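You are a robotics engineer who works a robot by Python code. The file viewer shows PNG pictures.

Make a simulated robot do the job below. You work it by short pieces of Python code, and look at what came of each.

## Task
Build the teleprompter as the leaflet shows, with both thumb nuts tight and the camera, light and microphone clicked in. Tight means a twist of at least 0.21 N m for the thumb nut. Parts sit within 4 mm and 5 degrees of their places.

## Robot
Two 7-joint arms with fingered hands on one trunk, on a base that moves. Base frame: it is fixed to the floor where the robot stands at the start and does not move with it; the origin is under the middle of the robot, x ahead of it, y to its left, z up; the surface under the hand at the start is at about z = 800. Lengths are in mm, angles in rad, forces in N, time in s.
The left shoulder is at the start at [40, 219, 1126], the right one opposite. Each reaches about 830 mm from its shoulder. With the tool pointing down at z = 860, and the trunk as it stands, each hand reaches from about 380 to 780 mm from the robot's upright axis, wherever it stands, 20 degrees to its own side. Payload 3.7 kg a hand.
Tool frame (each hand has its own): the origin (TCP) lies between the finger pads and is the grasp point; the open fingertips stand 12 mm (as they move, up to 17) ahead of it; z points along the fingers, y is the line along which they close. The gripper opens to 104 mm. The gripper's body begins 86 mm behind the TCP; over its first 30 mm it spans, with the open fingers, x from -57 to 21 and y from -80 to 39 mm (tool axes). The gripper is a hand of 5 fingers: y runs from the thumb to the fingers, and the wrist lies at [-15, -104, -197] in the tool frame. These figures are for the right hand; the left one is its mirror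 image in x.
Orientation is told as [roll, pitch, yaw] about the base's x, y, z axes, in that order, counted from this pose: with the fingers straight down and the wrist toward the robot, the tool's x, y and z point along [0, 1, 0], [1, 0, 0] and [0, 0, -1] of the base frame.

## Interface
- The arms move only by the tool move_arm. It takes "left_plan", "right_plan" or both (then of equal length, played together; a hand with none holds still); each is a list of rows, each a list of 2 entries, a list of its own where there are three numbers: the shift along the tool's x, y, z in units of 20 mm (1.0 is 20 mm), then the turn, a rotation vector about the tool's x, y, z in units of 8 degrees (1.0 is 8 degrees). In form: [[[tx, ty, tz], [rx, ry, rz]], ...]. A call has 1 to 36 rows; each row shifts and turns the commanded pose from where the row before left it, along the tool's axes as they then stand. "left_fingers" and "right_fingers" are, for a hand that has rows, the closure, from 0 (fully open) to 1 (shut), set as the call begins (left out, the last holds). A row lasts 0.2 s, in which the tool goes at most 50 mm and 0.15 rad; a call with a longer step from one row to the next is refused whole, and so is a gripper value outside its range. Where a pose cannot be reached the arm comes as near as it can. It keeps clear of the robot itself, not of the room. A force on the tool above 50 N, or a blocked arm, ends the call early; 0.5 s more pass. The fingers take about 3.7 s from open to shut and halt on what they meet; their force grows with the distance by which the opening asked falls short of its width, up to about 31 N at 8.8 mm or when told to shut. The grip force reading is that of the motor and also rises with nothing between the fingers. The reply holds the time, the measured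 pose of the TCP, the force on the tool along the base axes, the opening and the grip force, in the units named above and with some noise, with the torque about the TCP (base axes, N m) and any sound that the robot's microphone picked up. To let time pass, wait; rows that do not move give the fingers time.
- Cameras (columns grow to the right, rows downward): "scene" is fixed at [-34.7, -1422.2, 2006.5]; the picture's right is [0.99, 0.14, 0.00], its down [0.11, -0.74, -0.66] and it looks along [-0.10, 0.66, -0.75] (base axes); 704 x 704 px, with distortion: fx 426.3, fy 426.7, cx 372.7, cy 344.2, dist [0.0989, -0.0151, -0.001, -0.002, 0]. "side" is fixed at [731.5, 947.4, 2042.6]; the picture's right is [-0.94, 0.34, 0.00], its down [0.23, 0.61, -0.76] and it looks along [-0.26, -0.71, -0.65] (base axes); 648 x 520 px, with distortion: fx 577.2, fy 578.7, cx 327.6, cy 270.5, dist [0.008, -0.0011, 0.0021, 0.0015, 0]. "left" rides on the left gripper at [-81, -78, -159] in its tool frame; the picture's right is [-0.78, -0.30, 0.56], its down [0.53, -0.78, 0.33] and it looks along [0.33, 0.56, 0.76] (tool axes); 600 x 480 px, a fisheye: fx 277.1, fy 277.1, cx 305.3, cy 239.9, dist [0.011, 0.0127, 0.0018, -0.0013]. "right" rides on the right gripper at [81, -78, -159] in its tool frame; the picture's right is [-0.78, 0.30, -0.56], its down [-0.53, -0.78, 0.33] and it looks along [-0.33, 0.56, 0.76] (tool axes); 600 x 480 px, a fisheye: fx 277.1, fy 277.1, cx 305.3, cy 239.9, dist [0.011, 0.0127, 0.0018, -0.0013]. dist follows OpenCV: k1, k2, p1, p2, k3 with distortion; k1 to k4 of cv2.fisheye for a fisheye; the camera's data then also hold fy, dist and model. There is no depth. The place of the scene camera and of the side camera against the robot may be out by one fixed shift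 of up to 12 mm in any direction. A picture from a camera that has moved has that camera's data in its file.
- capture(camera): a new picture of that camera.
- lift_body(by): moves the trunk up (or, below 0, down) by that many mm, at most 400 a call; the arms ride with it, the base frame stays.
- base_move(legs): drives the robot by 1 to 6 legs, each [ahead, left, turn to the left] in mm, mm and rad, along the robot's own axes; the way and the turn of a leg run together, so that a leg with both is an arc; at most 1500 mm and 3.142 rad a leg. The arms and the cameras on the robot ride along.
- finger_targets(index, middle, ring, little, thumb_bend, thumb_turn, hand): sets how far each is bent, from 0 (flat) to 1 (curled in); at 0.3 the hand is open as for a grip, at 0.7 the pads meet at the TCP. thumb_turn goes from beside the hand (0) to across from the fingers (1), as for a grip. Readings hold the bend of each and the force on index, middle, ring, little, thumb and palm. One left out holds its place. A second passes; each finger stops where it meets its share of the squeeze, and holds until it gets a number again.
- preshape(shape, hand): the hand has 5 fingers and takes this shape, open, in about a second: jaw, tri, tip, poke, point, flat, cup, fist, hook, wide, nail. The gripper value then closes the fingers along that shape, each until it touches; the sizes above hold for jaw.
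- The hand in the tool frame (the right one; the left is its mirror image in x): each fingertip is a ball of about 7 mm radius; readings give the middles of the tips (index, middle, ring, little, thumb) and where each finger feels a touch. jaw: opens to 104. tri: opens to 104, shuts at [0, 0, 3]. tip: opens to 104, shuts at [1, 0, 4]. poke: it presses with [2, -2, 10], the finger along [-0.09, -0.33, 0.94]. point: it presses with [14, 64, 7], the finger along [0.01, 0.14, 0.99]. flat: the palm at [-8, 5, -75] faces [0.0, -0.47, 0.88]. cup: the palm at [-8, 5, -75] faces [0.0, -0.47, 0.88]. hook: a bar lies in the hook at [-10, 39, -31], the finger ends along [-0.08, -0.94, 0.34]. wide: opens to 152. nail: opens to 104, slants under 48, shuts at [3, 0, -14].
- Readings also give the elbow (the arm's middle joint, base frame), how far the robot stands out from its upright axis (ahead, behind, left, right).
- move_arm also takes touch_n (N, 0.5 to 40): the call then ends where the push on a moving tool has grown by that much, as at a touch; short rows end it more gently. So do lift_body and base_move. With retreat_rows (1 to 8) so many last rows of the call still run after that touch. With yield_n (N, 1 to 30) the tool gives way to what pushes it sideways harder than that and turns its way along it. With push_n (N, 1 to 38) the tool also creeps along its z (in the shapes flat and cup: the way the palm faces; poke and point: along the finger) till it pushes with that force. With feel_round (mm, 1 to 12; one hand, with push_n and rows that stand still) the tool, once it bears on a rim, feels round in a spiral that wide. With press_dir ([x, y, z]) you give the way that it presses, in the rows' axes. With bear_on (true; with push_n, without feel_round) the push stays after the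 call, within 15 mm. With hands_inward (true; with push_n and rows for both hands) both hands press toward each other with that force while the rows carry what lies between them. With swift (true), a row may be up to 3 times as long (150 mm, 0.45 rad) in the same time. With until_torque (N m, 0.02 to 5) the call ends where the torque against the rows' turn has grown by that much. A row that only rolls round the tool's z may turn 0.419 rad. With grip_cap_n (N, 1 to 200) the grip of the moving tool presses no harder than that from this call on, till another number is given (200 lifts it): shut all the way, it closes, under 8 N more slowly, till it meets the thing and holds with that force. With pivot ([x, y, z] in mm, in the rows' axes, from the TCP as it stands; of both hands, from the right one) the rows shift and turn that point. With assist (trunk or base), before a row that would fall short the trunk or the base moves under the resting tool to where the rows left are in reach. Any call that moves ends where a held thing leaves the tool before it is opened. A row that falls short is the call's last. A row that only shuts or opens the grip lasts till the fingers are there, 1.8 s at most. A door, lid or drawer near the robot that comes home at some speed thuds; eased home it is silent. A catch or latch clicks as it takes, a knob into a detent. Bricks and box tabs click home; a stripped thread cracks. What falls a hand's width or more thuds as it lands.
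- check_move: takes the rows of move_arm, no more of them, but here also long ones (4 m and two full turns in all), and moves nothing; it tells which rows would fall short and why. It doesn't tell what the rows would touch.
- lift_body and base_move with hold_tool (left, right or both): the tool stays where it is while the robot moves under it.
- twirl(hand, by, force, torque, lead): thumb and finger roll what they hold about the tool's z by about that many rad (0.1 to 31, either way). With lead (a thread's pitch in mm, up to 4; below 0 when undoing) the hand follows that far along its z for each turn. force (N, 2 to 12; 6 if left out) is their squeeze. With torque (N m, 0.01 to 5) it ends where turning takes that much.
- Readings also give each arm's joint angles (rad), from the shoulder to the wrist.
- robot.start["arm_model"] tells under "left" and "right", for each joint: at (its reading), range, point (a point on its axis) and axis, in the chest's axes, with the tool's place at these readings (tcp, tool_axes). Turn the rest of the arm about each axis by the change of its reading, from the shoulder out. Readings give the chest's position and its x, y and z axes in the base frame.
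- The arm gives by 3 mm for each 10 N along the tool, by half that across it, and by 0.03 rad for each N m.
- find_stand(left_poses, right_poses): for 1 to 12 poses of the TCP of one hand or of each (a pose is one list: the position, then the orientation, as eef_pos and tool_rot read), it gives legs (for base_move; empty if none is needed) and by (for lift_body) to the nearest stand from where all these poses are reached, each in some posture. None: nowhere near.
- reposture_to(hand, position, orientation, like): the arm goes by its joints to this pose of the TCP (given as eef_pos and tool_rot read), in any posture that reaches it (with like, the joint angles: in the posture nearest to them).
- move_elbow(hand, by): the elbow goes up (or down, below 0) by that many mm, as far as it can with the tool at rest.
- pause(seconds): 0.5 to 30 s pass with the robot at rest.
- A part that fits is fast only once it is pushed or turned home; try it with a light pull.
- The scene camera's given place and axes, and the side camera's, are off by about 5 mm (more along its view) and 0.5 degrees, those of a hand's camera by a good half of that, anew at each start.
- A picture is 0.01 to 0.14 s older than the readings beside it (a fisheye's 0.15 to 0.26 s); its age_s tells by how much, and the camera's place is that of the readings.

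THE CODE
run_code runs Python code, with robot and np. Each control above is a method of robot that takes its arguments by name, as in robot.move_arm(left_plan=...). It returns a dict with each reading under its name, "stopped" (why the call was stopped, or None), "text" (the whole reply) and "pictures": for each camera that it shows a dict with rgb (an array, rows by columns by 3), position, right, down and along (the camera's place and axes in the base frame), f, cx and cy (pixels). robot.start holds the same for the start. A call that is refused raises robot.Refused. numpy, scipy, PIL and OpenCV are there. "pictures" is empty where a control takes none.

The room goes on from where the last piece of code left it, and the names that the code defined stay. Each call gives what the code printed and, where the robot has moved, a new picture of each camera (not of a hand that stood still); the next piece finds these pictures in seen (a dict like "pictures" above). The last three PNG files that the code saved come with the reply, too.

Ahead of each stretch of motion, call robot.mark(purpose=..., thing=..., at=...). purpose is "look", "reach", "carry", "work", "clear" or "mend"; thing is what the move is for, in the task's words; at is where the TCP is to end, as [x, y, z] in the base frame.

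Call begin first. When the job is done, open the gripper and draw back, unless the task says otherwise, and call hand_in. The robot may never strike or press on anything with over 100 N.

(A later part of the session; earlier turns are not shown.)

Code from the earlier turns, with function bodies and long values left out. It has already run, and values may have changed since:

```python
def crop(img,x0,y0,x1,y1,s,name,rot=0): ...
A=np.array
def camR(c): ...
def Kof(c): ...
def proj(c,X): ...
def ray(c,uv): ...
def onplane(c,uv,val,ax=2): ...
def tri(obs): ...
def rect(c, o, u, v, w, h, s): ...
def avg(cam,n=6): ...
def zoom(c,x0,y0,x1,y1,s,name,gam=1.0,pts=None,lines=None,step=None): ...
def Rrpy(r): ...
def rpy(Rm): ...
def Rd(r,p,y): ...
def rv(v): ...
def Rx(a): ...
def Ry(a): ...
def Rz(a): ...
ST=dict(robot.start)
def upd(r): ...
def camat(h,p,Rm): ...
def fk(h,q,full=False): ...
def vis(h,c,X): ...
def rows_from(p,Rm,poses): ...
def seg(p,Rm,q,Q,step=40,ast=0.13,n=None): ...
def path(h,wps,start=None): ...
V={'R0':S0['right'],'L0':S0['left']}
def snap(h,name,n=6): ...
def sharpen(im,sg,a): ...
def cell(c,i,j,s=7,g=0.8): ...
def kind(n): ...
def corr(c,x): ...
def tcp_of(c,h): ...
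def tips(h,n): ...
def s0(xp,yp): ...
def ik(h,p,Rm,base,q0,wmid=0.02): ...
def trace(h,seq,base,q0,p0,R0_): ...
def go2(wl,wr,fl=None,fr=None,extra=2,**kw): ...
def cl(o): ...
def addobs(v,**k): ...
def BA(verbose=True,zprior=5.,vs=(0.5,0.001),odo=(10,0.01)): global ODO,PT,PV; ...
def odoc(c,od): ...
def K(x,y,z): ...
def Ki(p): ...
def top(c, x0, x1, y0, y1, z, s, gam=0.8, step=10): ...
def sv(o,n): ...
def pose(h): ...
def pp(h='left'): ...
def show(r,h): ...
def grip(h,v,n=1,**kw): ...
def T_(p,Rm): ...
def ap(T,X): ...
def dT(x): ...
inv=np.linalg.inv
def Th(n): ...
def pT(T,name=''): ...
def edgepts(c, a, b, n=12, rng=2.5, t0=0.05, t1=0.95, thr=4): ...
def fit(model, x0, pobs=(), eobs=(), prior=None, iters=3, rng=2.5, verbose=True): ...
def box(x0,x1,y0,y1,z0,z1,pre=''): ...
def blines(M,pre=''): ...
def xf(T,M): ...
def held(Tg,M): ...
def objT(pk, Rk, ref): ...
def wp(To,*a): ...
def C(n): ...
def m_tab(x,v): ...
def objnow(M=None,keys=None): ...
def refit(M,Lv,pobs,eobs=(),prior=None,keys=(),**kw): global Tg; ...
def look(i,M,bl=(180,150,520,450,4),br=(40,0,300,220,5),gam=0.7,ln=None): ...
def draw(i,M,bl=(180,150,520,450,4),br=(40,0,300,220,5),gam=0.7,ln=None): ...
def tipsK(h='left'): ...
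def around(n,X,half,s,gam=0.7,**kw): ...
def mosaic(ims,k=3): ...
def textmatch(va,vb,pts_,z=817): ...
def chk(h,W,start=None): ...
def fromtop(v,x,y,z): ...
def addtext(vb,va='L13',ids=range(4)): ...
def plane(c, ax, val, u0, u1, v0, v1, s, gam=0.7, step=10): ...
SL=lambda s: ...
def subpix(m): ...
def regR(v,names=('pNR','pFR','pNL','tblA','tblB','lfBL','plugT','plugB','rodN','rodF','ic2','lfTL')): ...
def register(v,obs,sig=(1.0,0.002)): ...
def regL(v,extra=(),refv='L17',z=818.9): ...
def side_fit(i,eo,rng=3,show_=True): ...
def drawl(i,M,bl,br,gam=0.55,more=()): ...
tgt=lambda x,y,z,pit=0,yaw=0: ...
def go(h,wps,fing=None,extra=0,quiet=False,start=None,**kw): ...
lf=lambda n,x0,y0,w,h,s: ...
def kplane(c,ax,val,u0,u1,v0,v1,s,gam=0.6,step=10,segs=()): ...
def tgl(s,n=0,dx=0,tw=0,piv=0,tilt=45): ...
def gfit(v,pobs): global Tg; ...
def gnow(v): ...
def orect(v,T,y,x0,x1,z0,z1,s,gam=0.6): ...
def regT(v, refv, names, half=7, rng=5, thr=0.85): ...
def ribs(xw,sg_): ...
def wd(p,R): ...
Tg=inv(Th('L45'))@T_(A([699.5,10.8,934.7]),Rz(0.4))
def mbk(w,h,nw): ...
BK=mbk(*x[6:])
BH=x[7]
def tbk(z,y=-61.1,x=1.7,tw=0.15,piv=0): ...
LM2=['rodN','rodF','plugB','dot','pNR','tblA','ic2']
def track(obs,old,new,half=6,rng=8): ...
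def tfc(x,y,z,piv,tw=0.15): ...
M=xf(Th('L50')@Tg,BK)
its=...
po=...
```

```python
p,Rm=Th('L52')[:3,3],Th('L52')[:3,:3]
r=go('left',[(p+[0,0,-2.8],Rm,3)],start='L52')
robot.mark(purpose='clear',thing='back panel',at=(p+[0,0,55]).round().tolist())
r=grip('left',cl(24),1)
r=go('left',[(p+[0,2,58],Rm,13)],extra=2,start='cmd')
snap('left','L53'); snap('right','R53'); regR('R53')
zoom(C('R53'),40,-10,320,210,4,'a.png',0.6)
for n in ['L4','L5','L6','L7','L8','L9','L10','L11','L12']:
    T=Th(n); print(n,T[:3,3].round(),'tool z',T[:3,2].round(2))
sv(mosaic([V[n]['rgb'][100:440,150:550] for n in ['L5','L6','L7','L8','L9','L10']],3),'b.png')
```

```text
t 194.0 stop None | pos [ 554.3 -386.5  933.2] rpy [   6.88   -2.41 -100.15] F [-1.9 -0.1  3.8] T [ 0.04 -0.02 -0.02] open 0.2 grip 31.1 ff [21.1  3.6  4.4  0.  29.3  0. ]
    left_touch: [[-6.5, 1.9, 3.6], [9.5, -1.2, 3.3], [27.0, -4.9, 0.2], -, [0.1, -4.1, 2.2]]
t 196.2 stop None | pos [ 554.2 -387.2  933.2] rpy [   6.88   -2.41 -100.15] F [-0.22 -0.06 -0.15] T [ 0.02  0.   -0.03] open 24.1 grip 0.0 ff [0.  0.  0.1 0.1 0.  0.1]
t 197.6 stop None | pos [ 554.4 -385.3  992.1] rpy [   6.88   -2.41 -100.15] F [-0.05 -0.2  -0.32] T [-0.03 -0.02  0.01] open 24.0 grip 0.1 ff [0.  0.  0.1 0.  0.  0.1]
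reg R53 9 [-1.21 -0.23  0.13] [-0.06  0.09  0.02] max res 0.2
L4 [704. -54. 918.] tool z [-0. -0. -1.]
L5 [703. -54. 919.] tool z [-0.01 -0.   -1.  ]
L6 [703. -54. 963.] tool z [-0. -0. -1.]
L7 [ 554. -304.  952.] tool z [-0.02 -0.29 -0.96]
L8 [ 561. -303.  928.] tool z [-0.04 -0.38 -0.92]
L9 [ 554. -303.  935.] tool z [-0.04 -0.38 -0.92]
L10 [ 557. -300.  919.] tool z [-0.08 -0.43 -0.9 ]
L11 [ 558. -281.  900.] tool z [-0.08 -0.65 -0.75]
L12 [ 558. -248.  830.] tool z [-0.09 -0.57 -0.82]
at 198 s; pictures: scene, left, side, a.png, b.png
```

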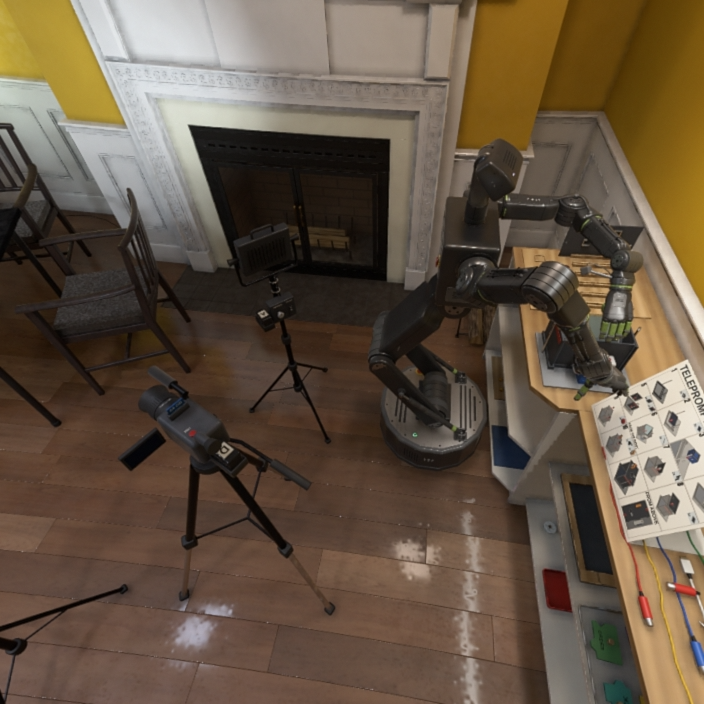

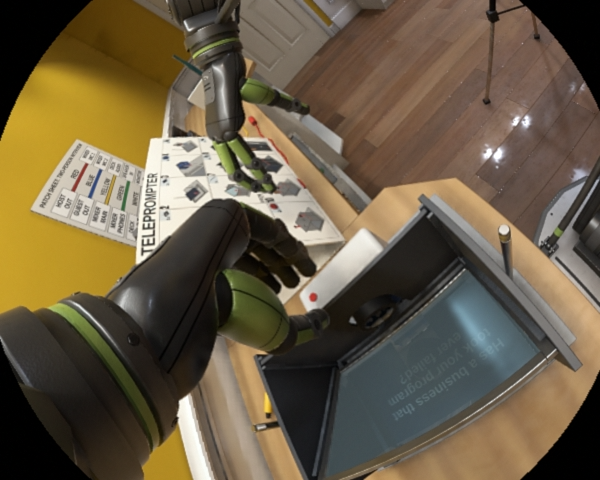

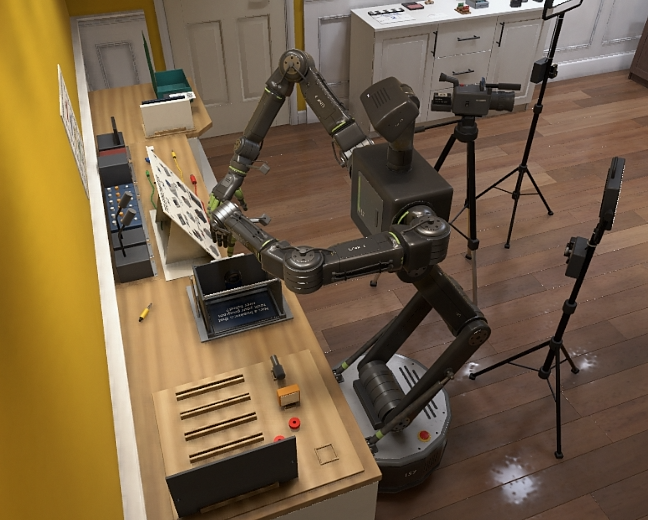

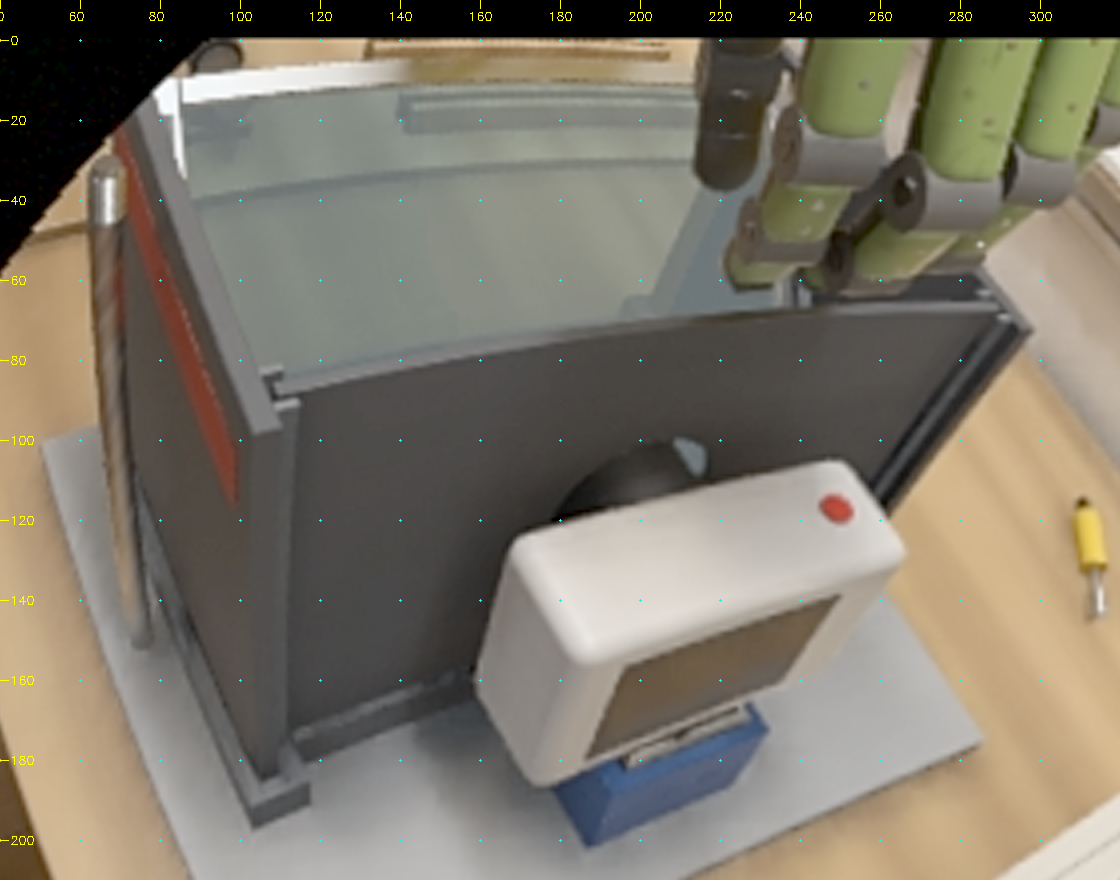

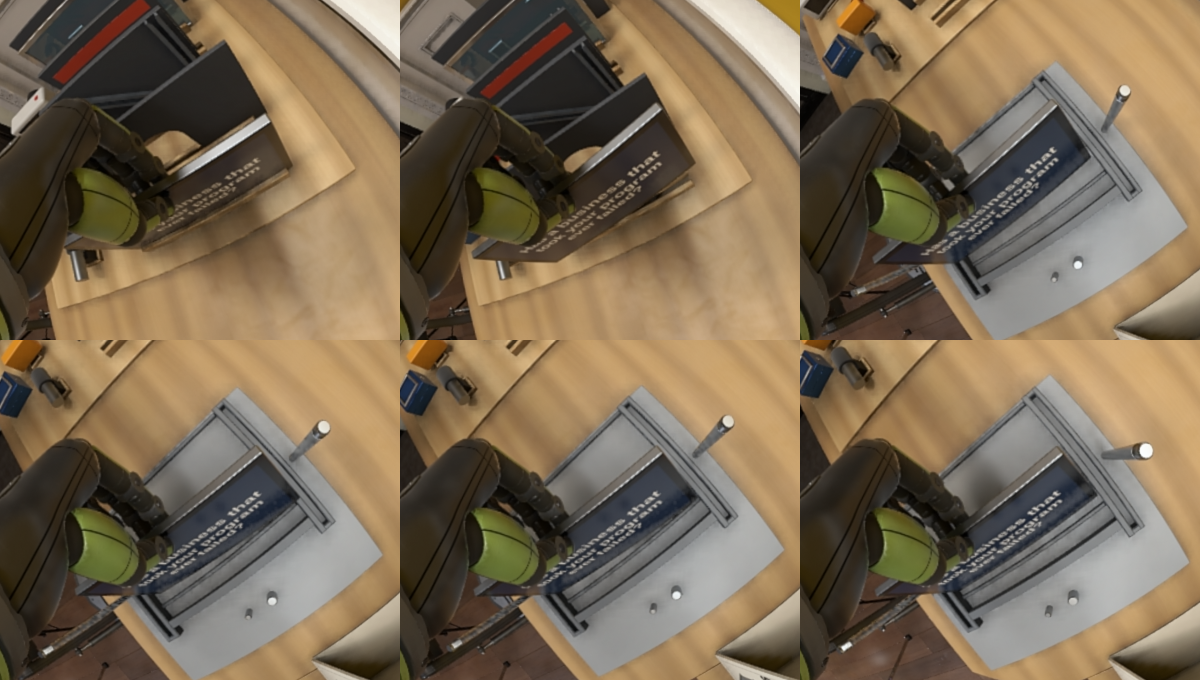

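```python
for v,ob in [('L36',[('nut1',(318.2,384.7)),('nut2',(303.2,422))]),('L38',[('nut1',(302,388.7))])]:
    print(v,[(proj(C(v),PT[n])[0]-u).round(1) for n,u in ob])
sv(mosaic([plane(C(n),1,262.7,550,845,800,985,2.3,0.5) for n in ['L36','L37','L39','SD1']],2),'a.png')
sv(mosaic([plane(C(n),1,262.7,800,845,855,900,10,0.5,5) for n in ['L36','L30','L24']]+[plane(C(n),1,262.7,550,595,855,900,10,0.5,5) for n in ['L39','L40','L0']],3),'b.png')
print(PT['lidN'],PT['lidF'])
```

```text
L36 [array([-0.2,  0.2]), array([-0.4,  0.6])]
L38 [array([-0.6,  0.9])]
[559.31 263.89 967.81] [834.44 266.72 967.75]
at 198 s; pictures: a.png, b.png
```

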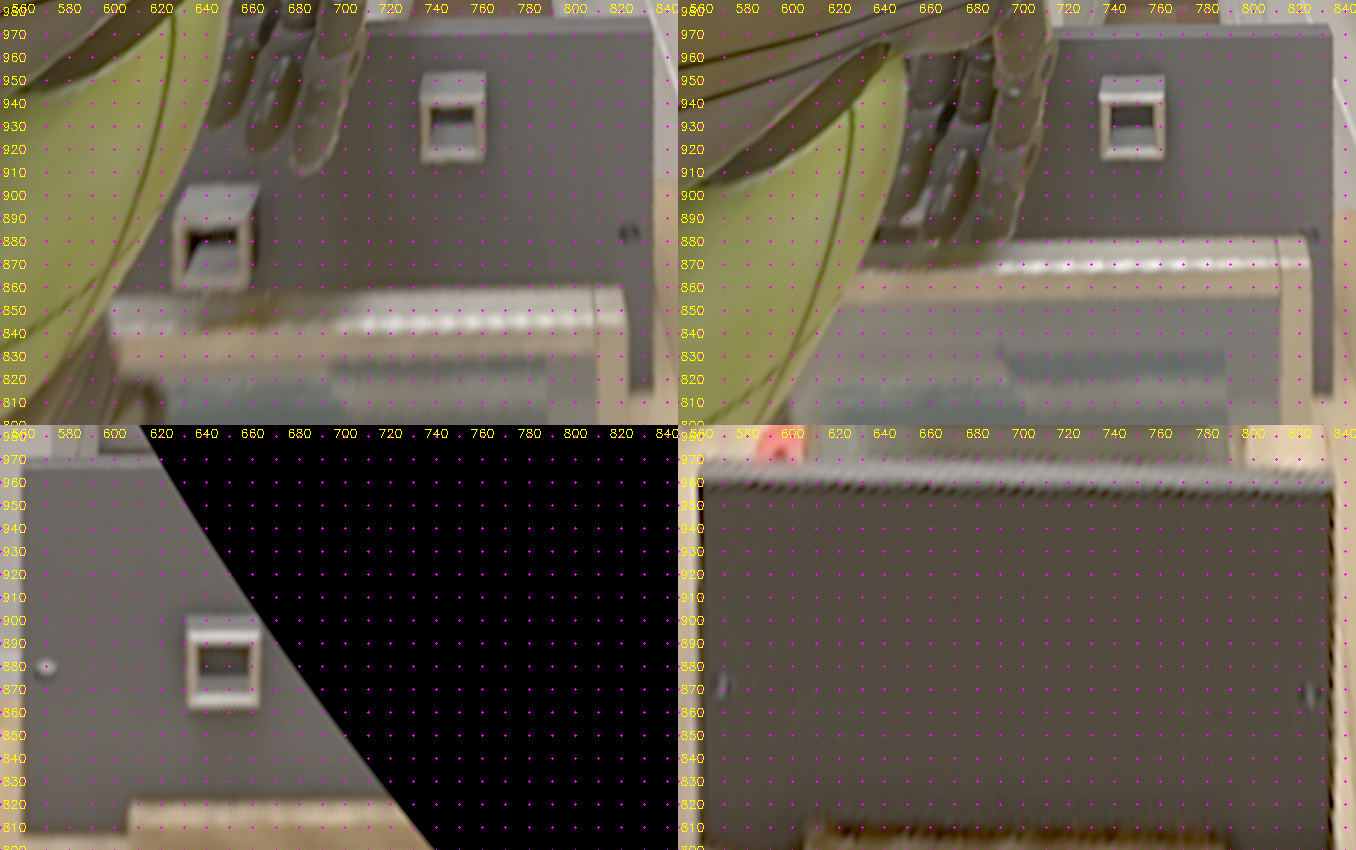

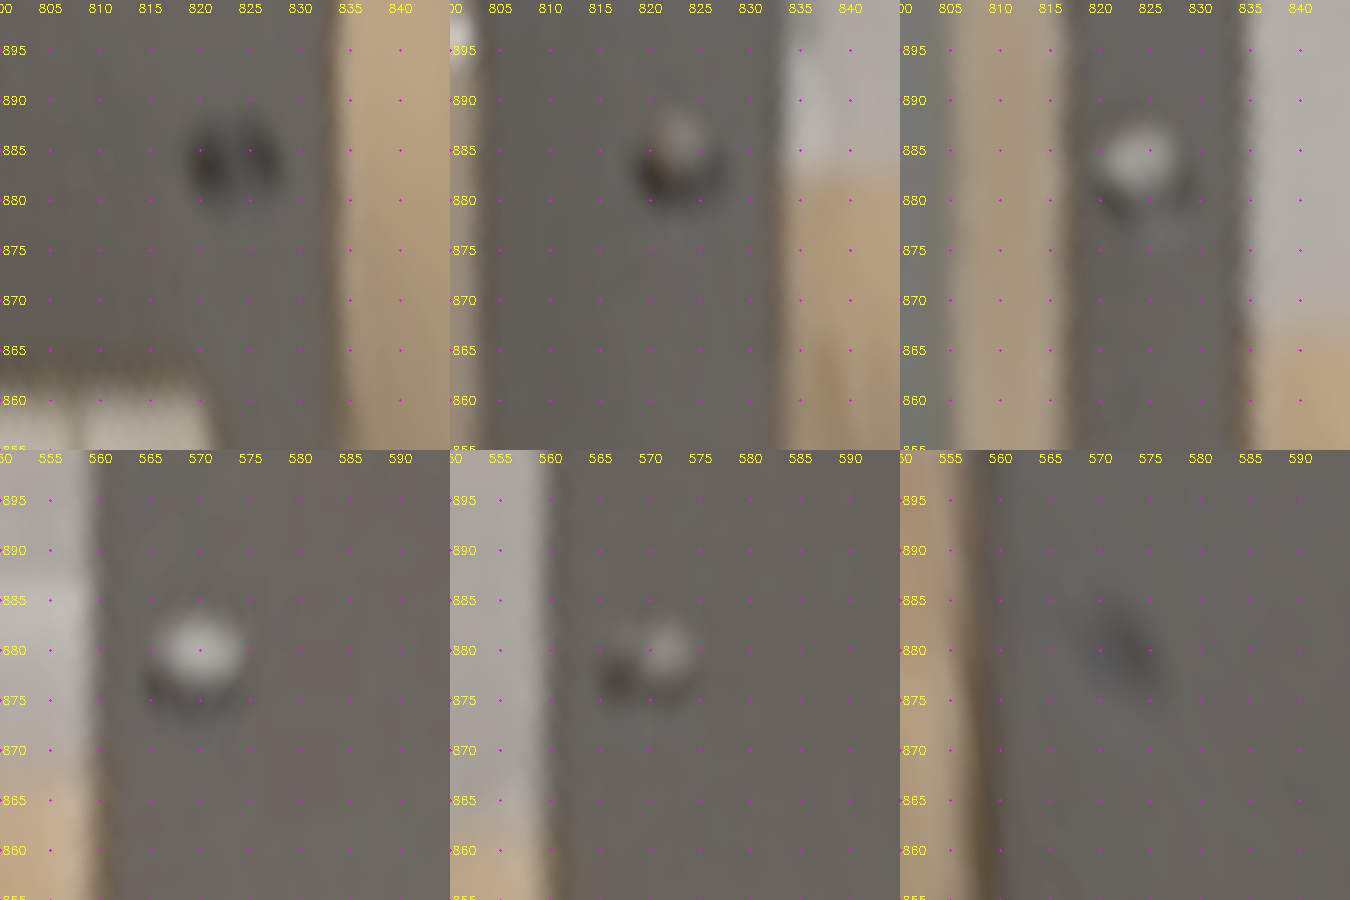

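```python
Rl=Rd(0,0,80)
W=[(A([585,-215,1015.]),Rd(0,0,-40),35,0.145),(A([640,30,1015.]),Rd(0,0,25),40,0.145),(A([690,240,1005.]),Rd(0,0,76),40,0.145),(A([696.6,265.3,993]),Rl,14,0.05)]
if chk('left',W+[(A([696.6,265.3,950]),Rl)]):
    robot.mark(purpose='reach',thing='lid',at=[697,265,951])
    r=go('left',W,fing=cl(32),extra=3,start='L53')
    snap('left','L54'); sv(mosaic([plane(C('L54'),1,262.7,550,845,800,985,2.3,0.5),plane(C('L54'),2,968.3,550,845,170,355,2.3)],2),'a.png')
```

```text
every row is in reach

t 204.1 stop None | pos [698.2 265.7 995.6] rpy [ 0.17 -0.06 79.93] F [-0.17  0.12  0.06] T [ 0.04 -0.02 -0.02] open 30.6 grip 0.0 ff [0.  0.1 0.  0.  0.  0. ]
at 204 s; pictures: scene, left, side, a.png
```

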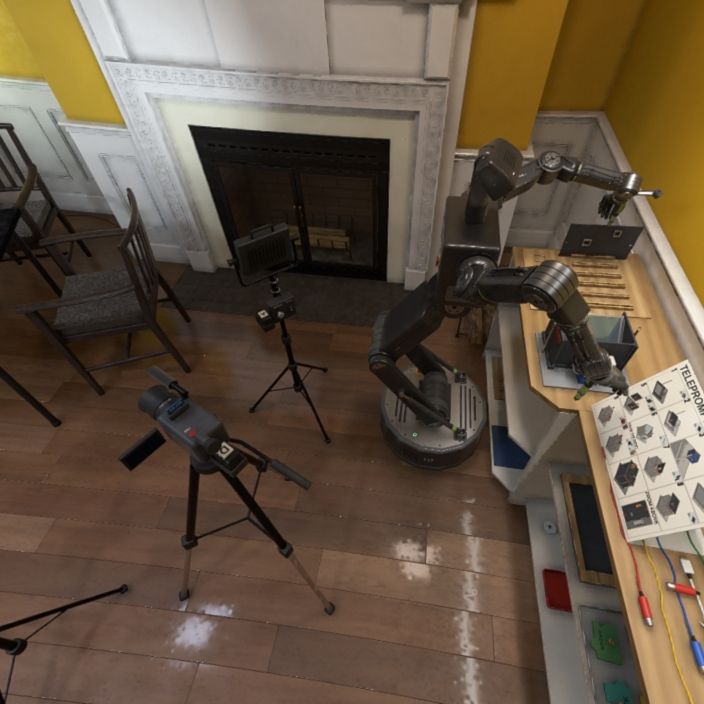

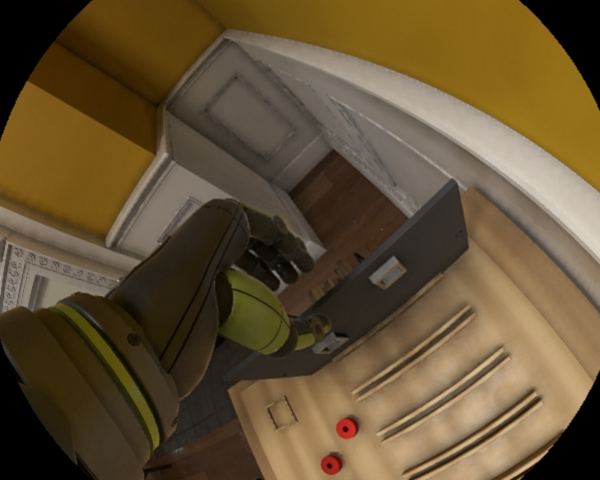

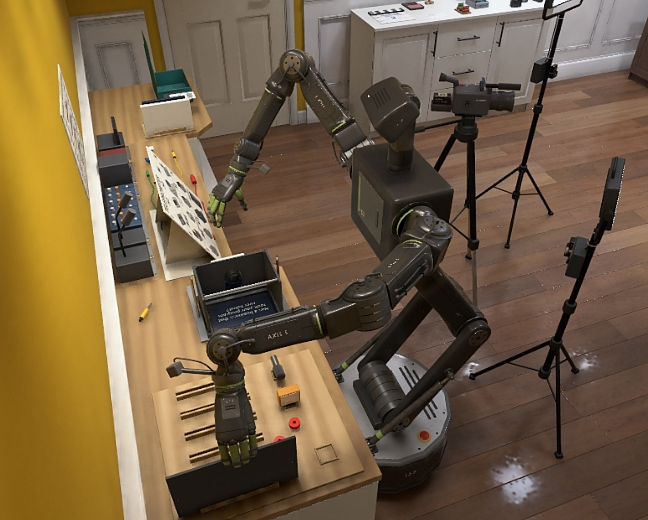

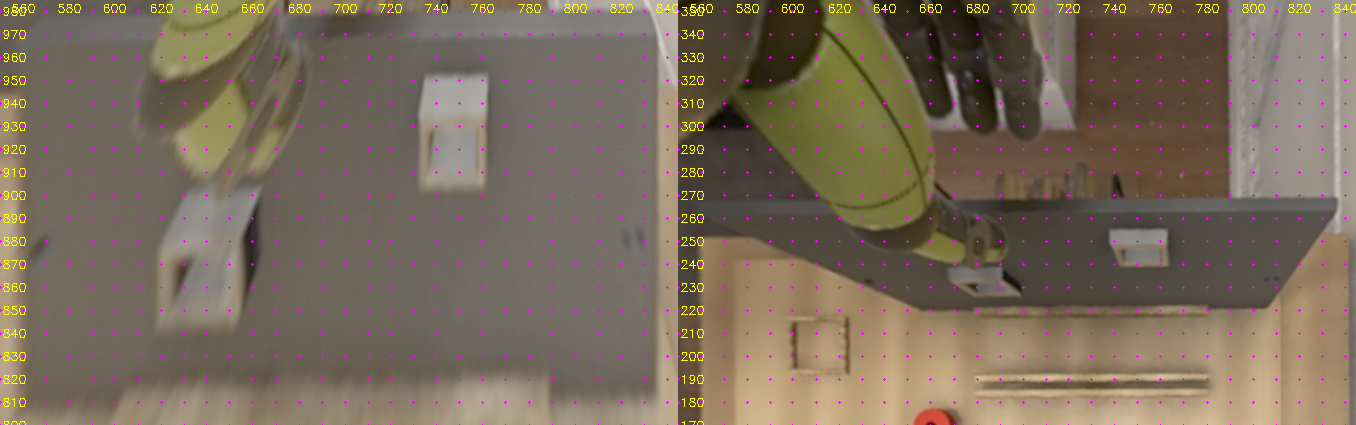

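```python
r=go('left',[(A([698,266,950.5]),Rl,9,0.05)],extra=2,start='L54')
snap('left','L55')
r=grip('left',1.0,2)
snap('left','L56')
def mlid(w=274.5,h=161,t=5.6,hz=-89.5,lx=51,lz=-31,lw=27.5,mx=-49.5,mz=-84,mw=32,sh=9):
    M=box(-w/2,w/2,-t/2,t/2,-h,0); M['hN']=A([-127,-t/2,hz]); M['hF']=A([127,-t/2,hz]); M['uN']=A([-127,t/2,hz]); M['uF']=A([127,t/2,hz])
    M.update(box(lx-lw/2,lx+lw/2,-t/2-sh,-t/2,lz-lw/2,lz+lw/2,'l')); M.update(box(mx-mw/2,mx+mw/2,-t/2-sh,-t/2,mz-mw/2,mz+mw/2,'m')); return M
LID=mlid(); TL0=T_(A([696.8,265.8,968.3]),Rz(0.5))
sv(mosaic([zoom(C('L55'),180,130,490,400,4.3,None,0.5)],1),'a.png')
zoom(C('L54'),200,160,490,400,4.6,'b.png',0.5)
```

```text
t 205.6 stop None | pos [697.5 265.9 949.5] rpy [-0.17  0.23 80.39] F [ 0.52  0.08 -0.61] T [-0.01  0.01 -0.02] open 30.6 grip 0.1 ff [0.1 0.  0.1 0.  0.1 0.1]
t 207.6 stop None | pos [697.6 266.1 949.2] rpy [-0.29  0.29 80.39] F [-0.18  0.11  0.13] T [ 0.06 -0.04 -0.08] open 0.4 grip 30.8 ff [15.   8.6  3.8  0.1 27.4  0. ]
    left_touch: [[-8.1, 5.1, 4.1], [9.9, 0.7, 4.4], [26.8, -2.1, 1.7], -, [-1.2, -2.6, 2.0]]
at 208 s; pictures: scene, left, side, a.png, b.png
```

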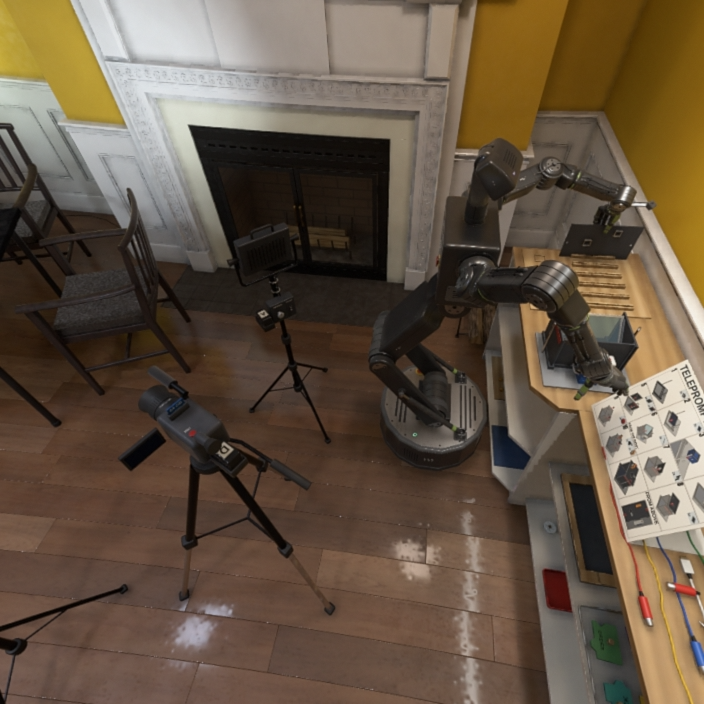

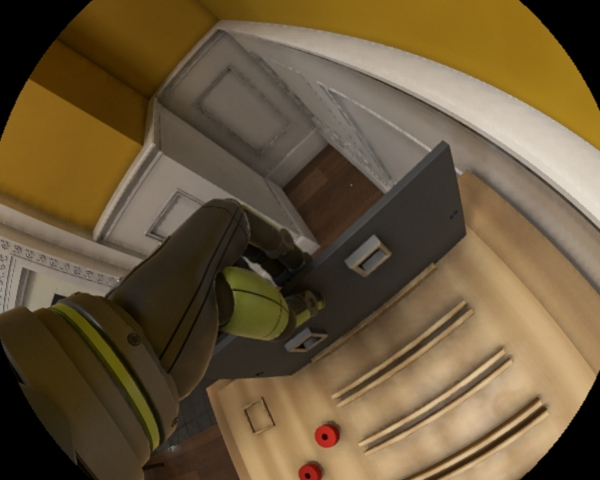

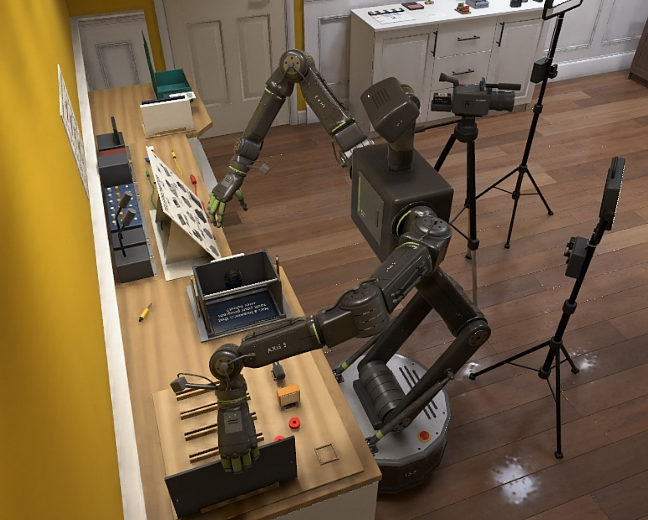

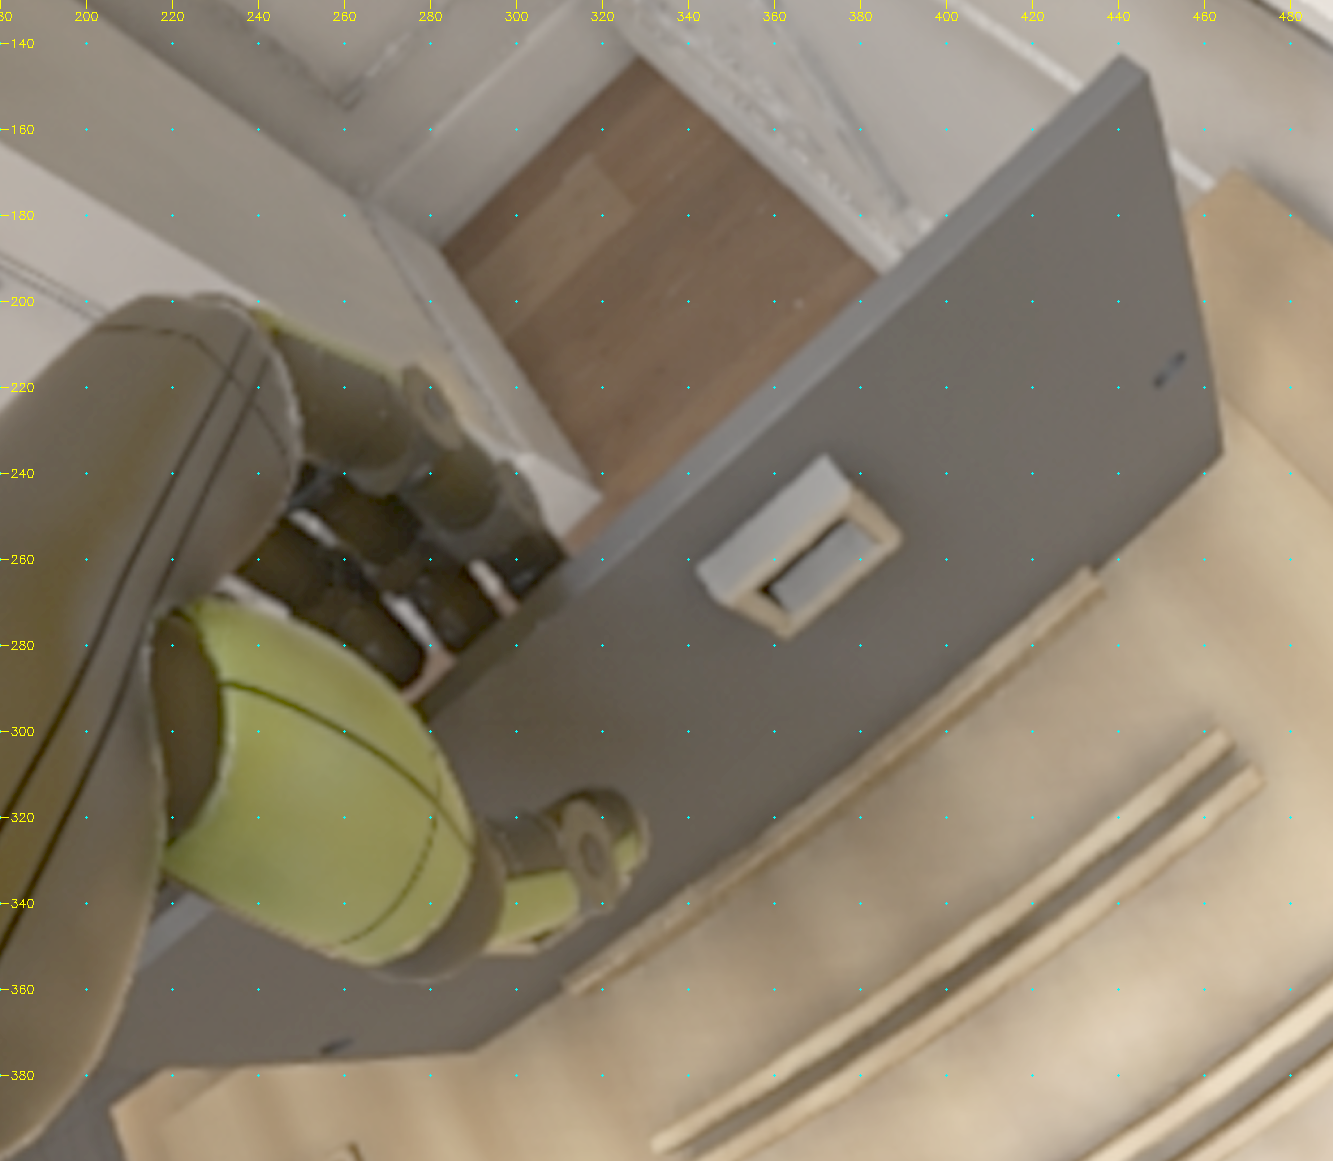

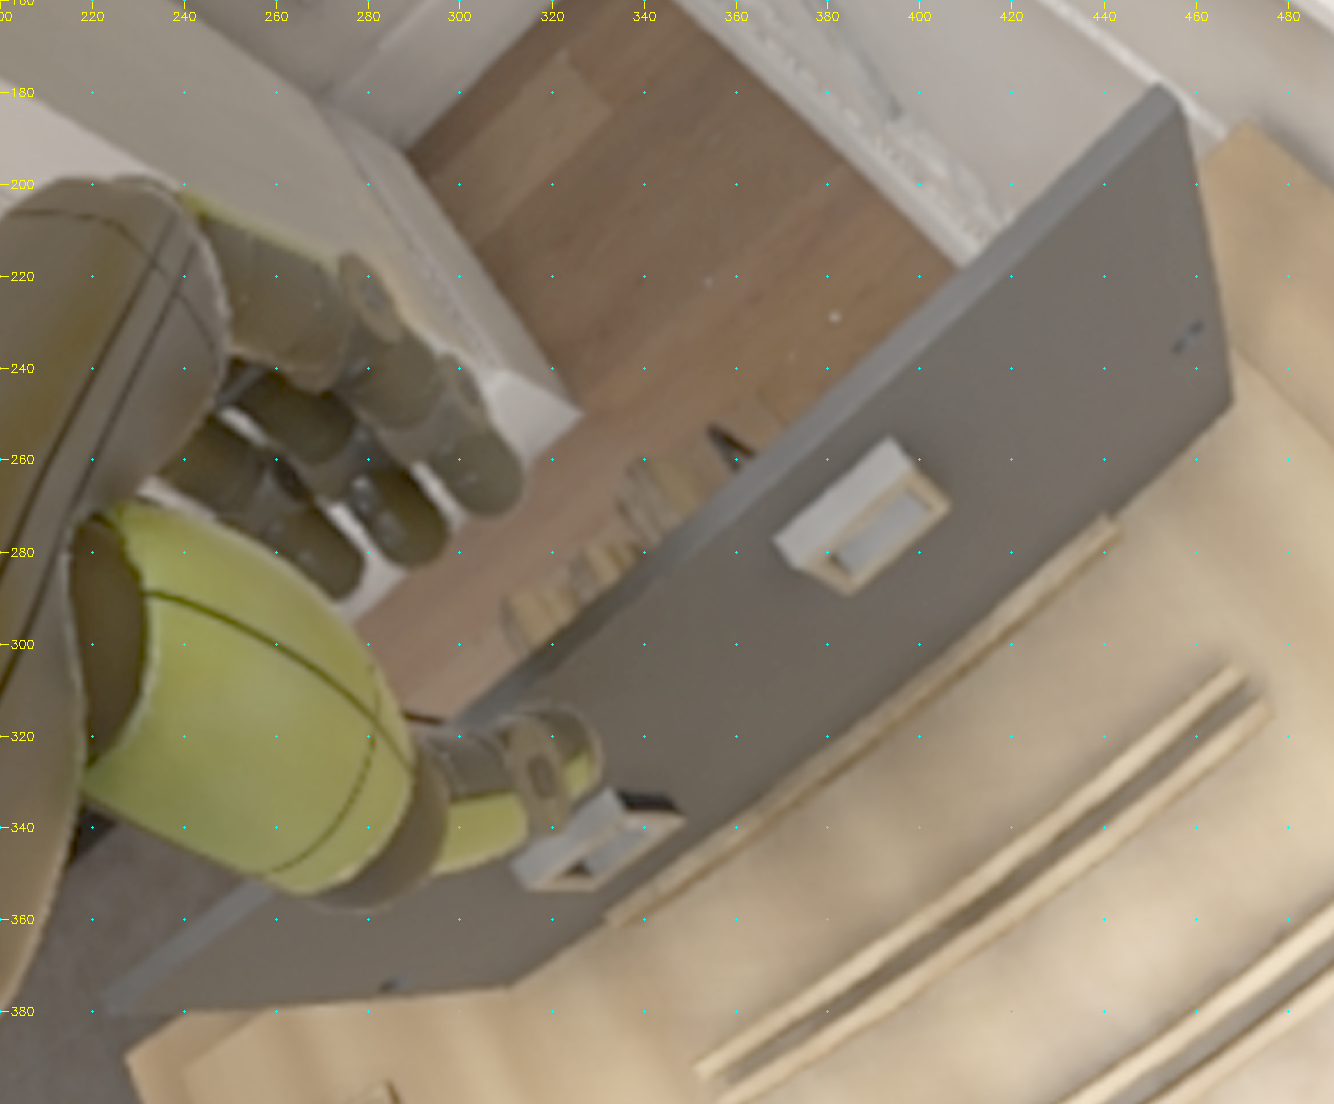

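```python
po=[('L55',k,u) for k,u in {'+++':(440.7,142),'+-+':(447,147.3),'+--':(464.7,235.2),'---':(290,374.3),'hF':(451.8,215.8),'hN':(258.5,373.3),'l+++':(372.3,235.7),'l-++':(341.8,263.3),'l+--':(390,255.3),'l---':(362.5,278.7),'l--+':(346.5,269.8)}.items()]
po+=[('L54',k,u) for k,u in {'+++':(452,177.7),'+-+':(457.2,182.7),'+--':(468.3,247.8),'---':(311.3,374.5),'--+':(222.5,380.8),'hF':(458.3,233.2),'hN':(285.5,374.3),'l+++':(394,255),'l-++':(368.3,277.3),'l+--':(406.8,269.8),'l---':(384,289.5),'m+++':(333.5,331.3),'m-++':(311.3,347.7),'m+--':(349.3,338),'m---':(329.7,353.3),'m--+':(314.7,353.2),'m+-+':(336.3,336.2)}.items()]
po+=[('L36',k,u) for k,u in {'+--':(434.3,214.8),'hF':(417.5,195.6),'l+++':(349.7,205.7),'l-++':(328,225.5),'l+--':(364.8,221.3),'l---':(345,239.2),'m+++':(303,282.5),'m-++':(283.3,299),'m+--':(318.8,291.5),'m---':(300,307)}.items()]
po+=[('L39',k,proj(C('L39'),A([x,262.7,z]))[0]) for k,(x,z) in {'hN':(569.7,878.8),'---':(559.5,807.5),'--+':(559.3,967),'m-++':(631.5,902),'m+++':(664,902),'m---':(632,862.5),'m+--':(663.2,862.5)}.items()]
vs=['L55','L54','L36','L39']; d0=[274.5,161,5.6,-89.5,51,-31,27.5,-49.5,-84,32,9]
x=fit(lambda x,v: xf(T_(x[17+3*vs.index(v):20+3*vs.index(v)],np.eye(3))@TL0@dT(x[:6]),mlid(*x[6:17])),[0]*6+d0+[0]*12,pobs=po,prior=[5,5,5,.1,.1,.1]+[3]*11+[1]*12); print(x)
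LD=x[6:17].copy(); LID=mlid(*LD); TL0=TL0@dT(x[:6]); pT(TL0,'lid')
Tg=inv(Th('L56'))@TL0; pT(Tg,'in hand')
```

```text
pt res [0.4, 0.4, 0.6, 0.4, 0.4, 0.8, 0.4, 0.5, 0.6, 0.2, 0.6, 0.3, 0.8, 0.2, 0.2, 1.2, 0.2, 0.4, 0.3, 0.4, 0.6, 0.2, 0.3, 0.3, 0.4, 1.0, 0.5, 0.7, 0.5, 0.3, 0.3, 0.4, 0.3, 0.9, 0.4, 0.5, 0.7, 1.0, 0.3, 0.2, 0.5, 0.2, 0.6, 0.1, 0.5]
sd [0.628, 0.7, 0.779, 0.002, 0.002, 0.001, 0.58, 0.691, 0.296, 0.5, 0.282, 0.417, 0.194, 0.292, 0.518, 0.252, 0.166, 0.584, 0.633, 0.673, 0.583, 0.625, 0.665, 0.59, 0.662, 0.742, 0.628, 0.85, 0.877]
[  0.43  -1.     2.19   0.01  -0.    -0.   275.06 161.26   5.65 -89.87  50.33 -31.78  27.35 -49.88 -82.76  31.42   6.7   -0.31   0.87  -0.4    0.82  -0.72
   0.29  -0.29   0.19   0.85  -0.2   -0.38  -0.65]
lid [697.24 264.81 970.49] xyz deg [ 0.39 -0.13  0.34]
in hand [  0.86  -2.13 -22.67] xyz deg [-179.53   -0.09  169.95]
at 208 s; pictures: none, as the robot has not moved
```

```python
LH=LD[1]; LT=LD[2]; HZ=LD[3]
def tlid(tilt,over,x=1.15,piv=0,lift=0):
    # underside bears on the side panels' back corners, 'over' mm of the lid beyond them
    return objT([x,-72.5,954.2+lift],Rx(-tilt)@Ry(piv),[0,LT/2,-LH+over])
p,Rm=Th('L56')[:3,3],Th('L56')[:3,:3]
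Rt=lambda t: wp(tlid(t,0))[1]
seq=[('lift',p+[0,0,28],Rm),('mid',A([620,20,1090.]),Rt(25)),('hover',K(1,20,1120),Rt(45)),('back',K(1,0,1085),Rt(45)),('rest',wp(tlid(38,10))[0],Rt(45))]+[('t%d'%t,)+wp(tlid(t,3)) for t in (55,70,85)]
BASE=A(list(ST['chest position'])+[0.15]); q=trace('left',seq,BASE,ST['left_joint angles'],p,Rm)
ok=chk('left',[(a,b) for _,a,b in seq])
```

```text
lift         [ 1.58  0.74 -1.67  0.91  0.99 -1.52  1.61] err 0.0 0.0 worst 0.0 margin 0.49 elbow [ 374.  196. 1191.]
mid          [ 2.06  0.71 -1.93  1.48  1.72 -1.62  2.13] err 0.0 0.0 worst 0.0 margin 0.38 elbow [ 352.  190. 1302.]
hover        [ 2.08  0.17 -1.8   1.47  2.04 -1.32  2.67] err 0.0 0.0 worst 0.0 margin 0.33 elbow [ 404.   33. 1340.]
back         [ 2.02  0.12 -1.82  1.46  1.98 -1.27  2.72] err 0.0 0.0 worst 0.0 margin 0.29 elbow [ 414.   16. 1322.]
rest         [ 1.96  0.14 -1.83  1.5   1.91 -1.23  2.74] err 0.0 0.0 worst 0.0 margin 0.26 elbow [ 421.   22. 1305.]
t55          [ 1.8   0.36 -1.75  1.68  1.76 -1.11  2.75] err 0.0 0.0 worst 0.0 margin 0.25 elbow [ 422.   92. 1257.]
t70          [ 1.12  0.47 -1.08  1.79  1.35 -1.32  2.63] err 0.0 0.0 worst 0.0 margin 0.37 elbow [ 391.  128. 1072.]
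t85          [ 0.7   0.43 -0.73  1.78  1.28 -1.26  2.35] err 0.0 0.0 worst 0.0 margin 0.65 elbow [328. 118. 975.]
every row is in reach
at 208 s; pictures: scene, side
```

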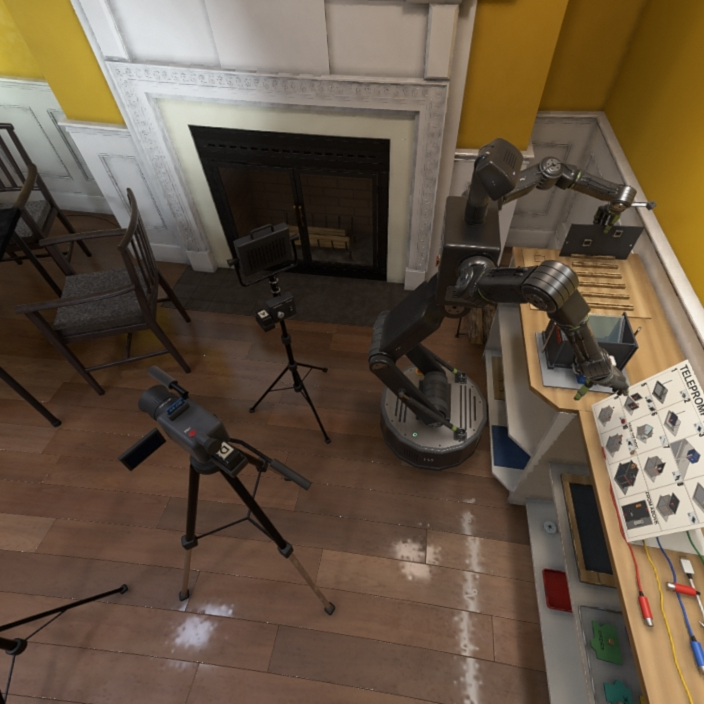

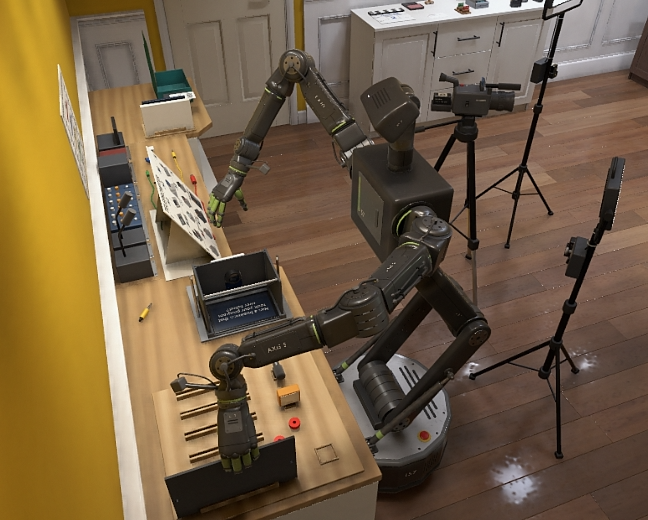

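```python
robot.mark(purpose='carry',thing='lid',at=wp(tlid(84,-1))[0].round().tolist())
W=[(p+[0,0,28],Rm,8),(A([620,20,1090.]),Rt(22),24,0.06),(K(1,70,1120),Rt(42),24,0.05),(K(1,20,1116),Rt(45),12,0.03)]
r=go('left',W,extra=3,start='L56')
snap('left','L57'); snap('right','R57'); regR('R57')
drawl(57,LID,(180,120,520,450,4),(20,0,360,160,4),more=blines(xf(Th('L57')@Tg,LID),'l')+blines(xf(Th('L57')@Tg,LID),'m'))
```

```text
t 215.5 stop None | pos [ 554.2 -307.7 1118.1] rpy [-10.31  44.4   76.15] F [-0.18 -0.11 -2.92] T [ 0.11  0.02 -0.01] open 0.0 grip 30.8 ff [19.3  8.3  3.9  0.  29.8  0. ]
    left_touch: [[-6.1, 3.8, 4.2], [10.5, 1.6, 4.0], [26.7, -3.9, 0.5], -, [0.7, -4.1, 2.3]]
reg R57 9 [-1.26 -0.2   0.55] [-0.04  0.03  0.03] max res 0.3
at 216 s; pictures: scene, left, side, a.png, b.png
```

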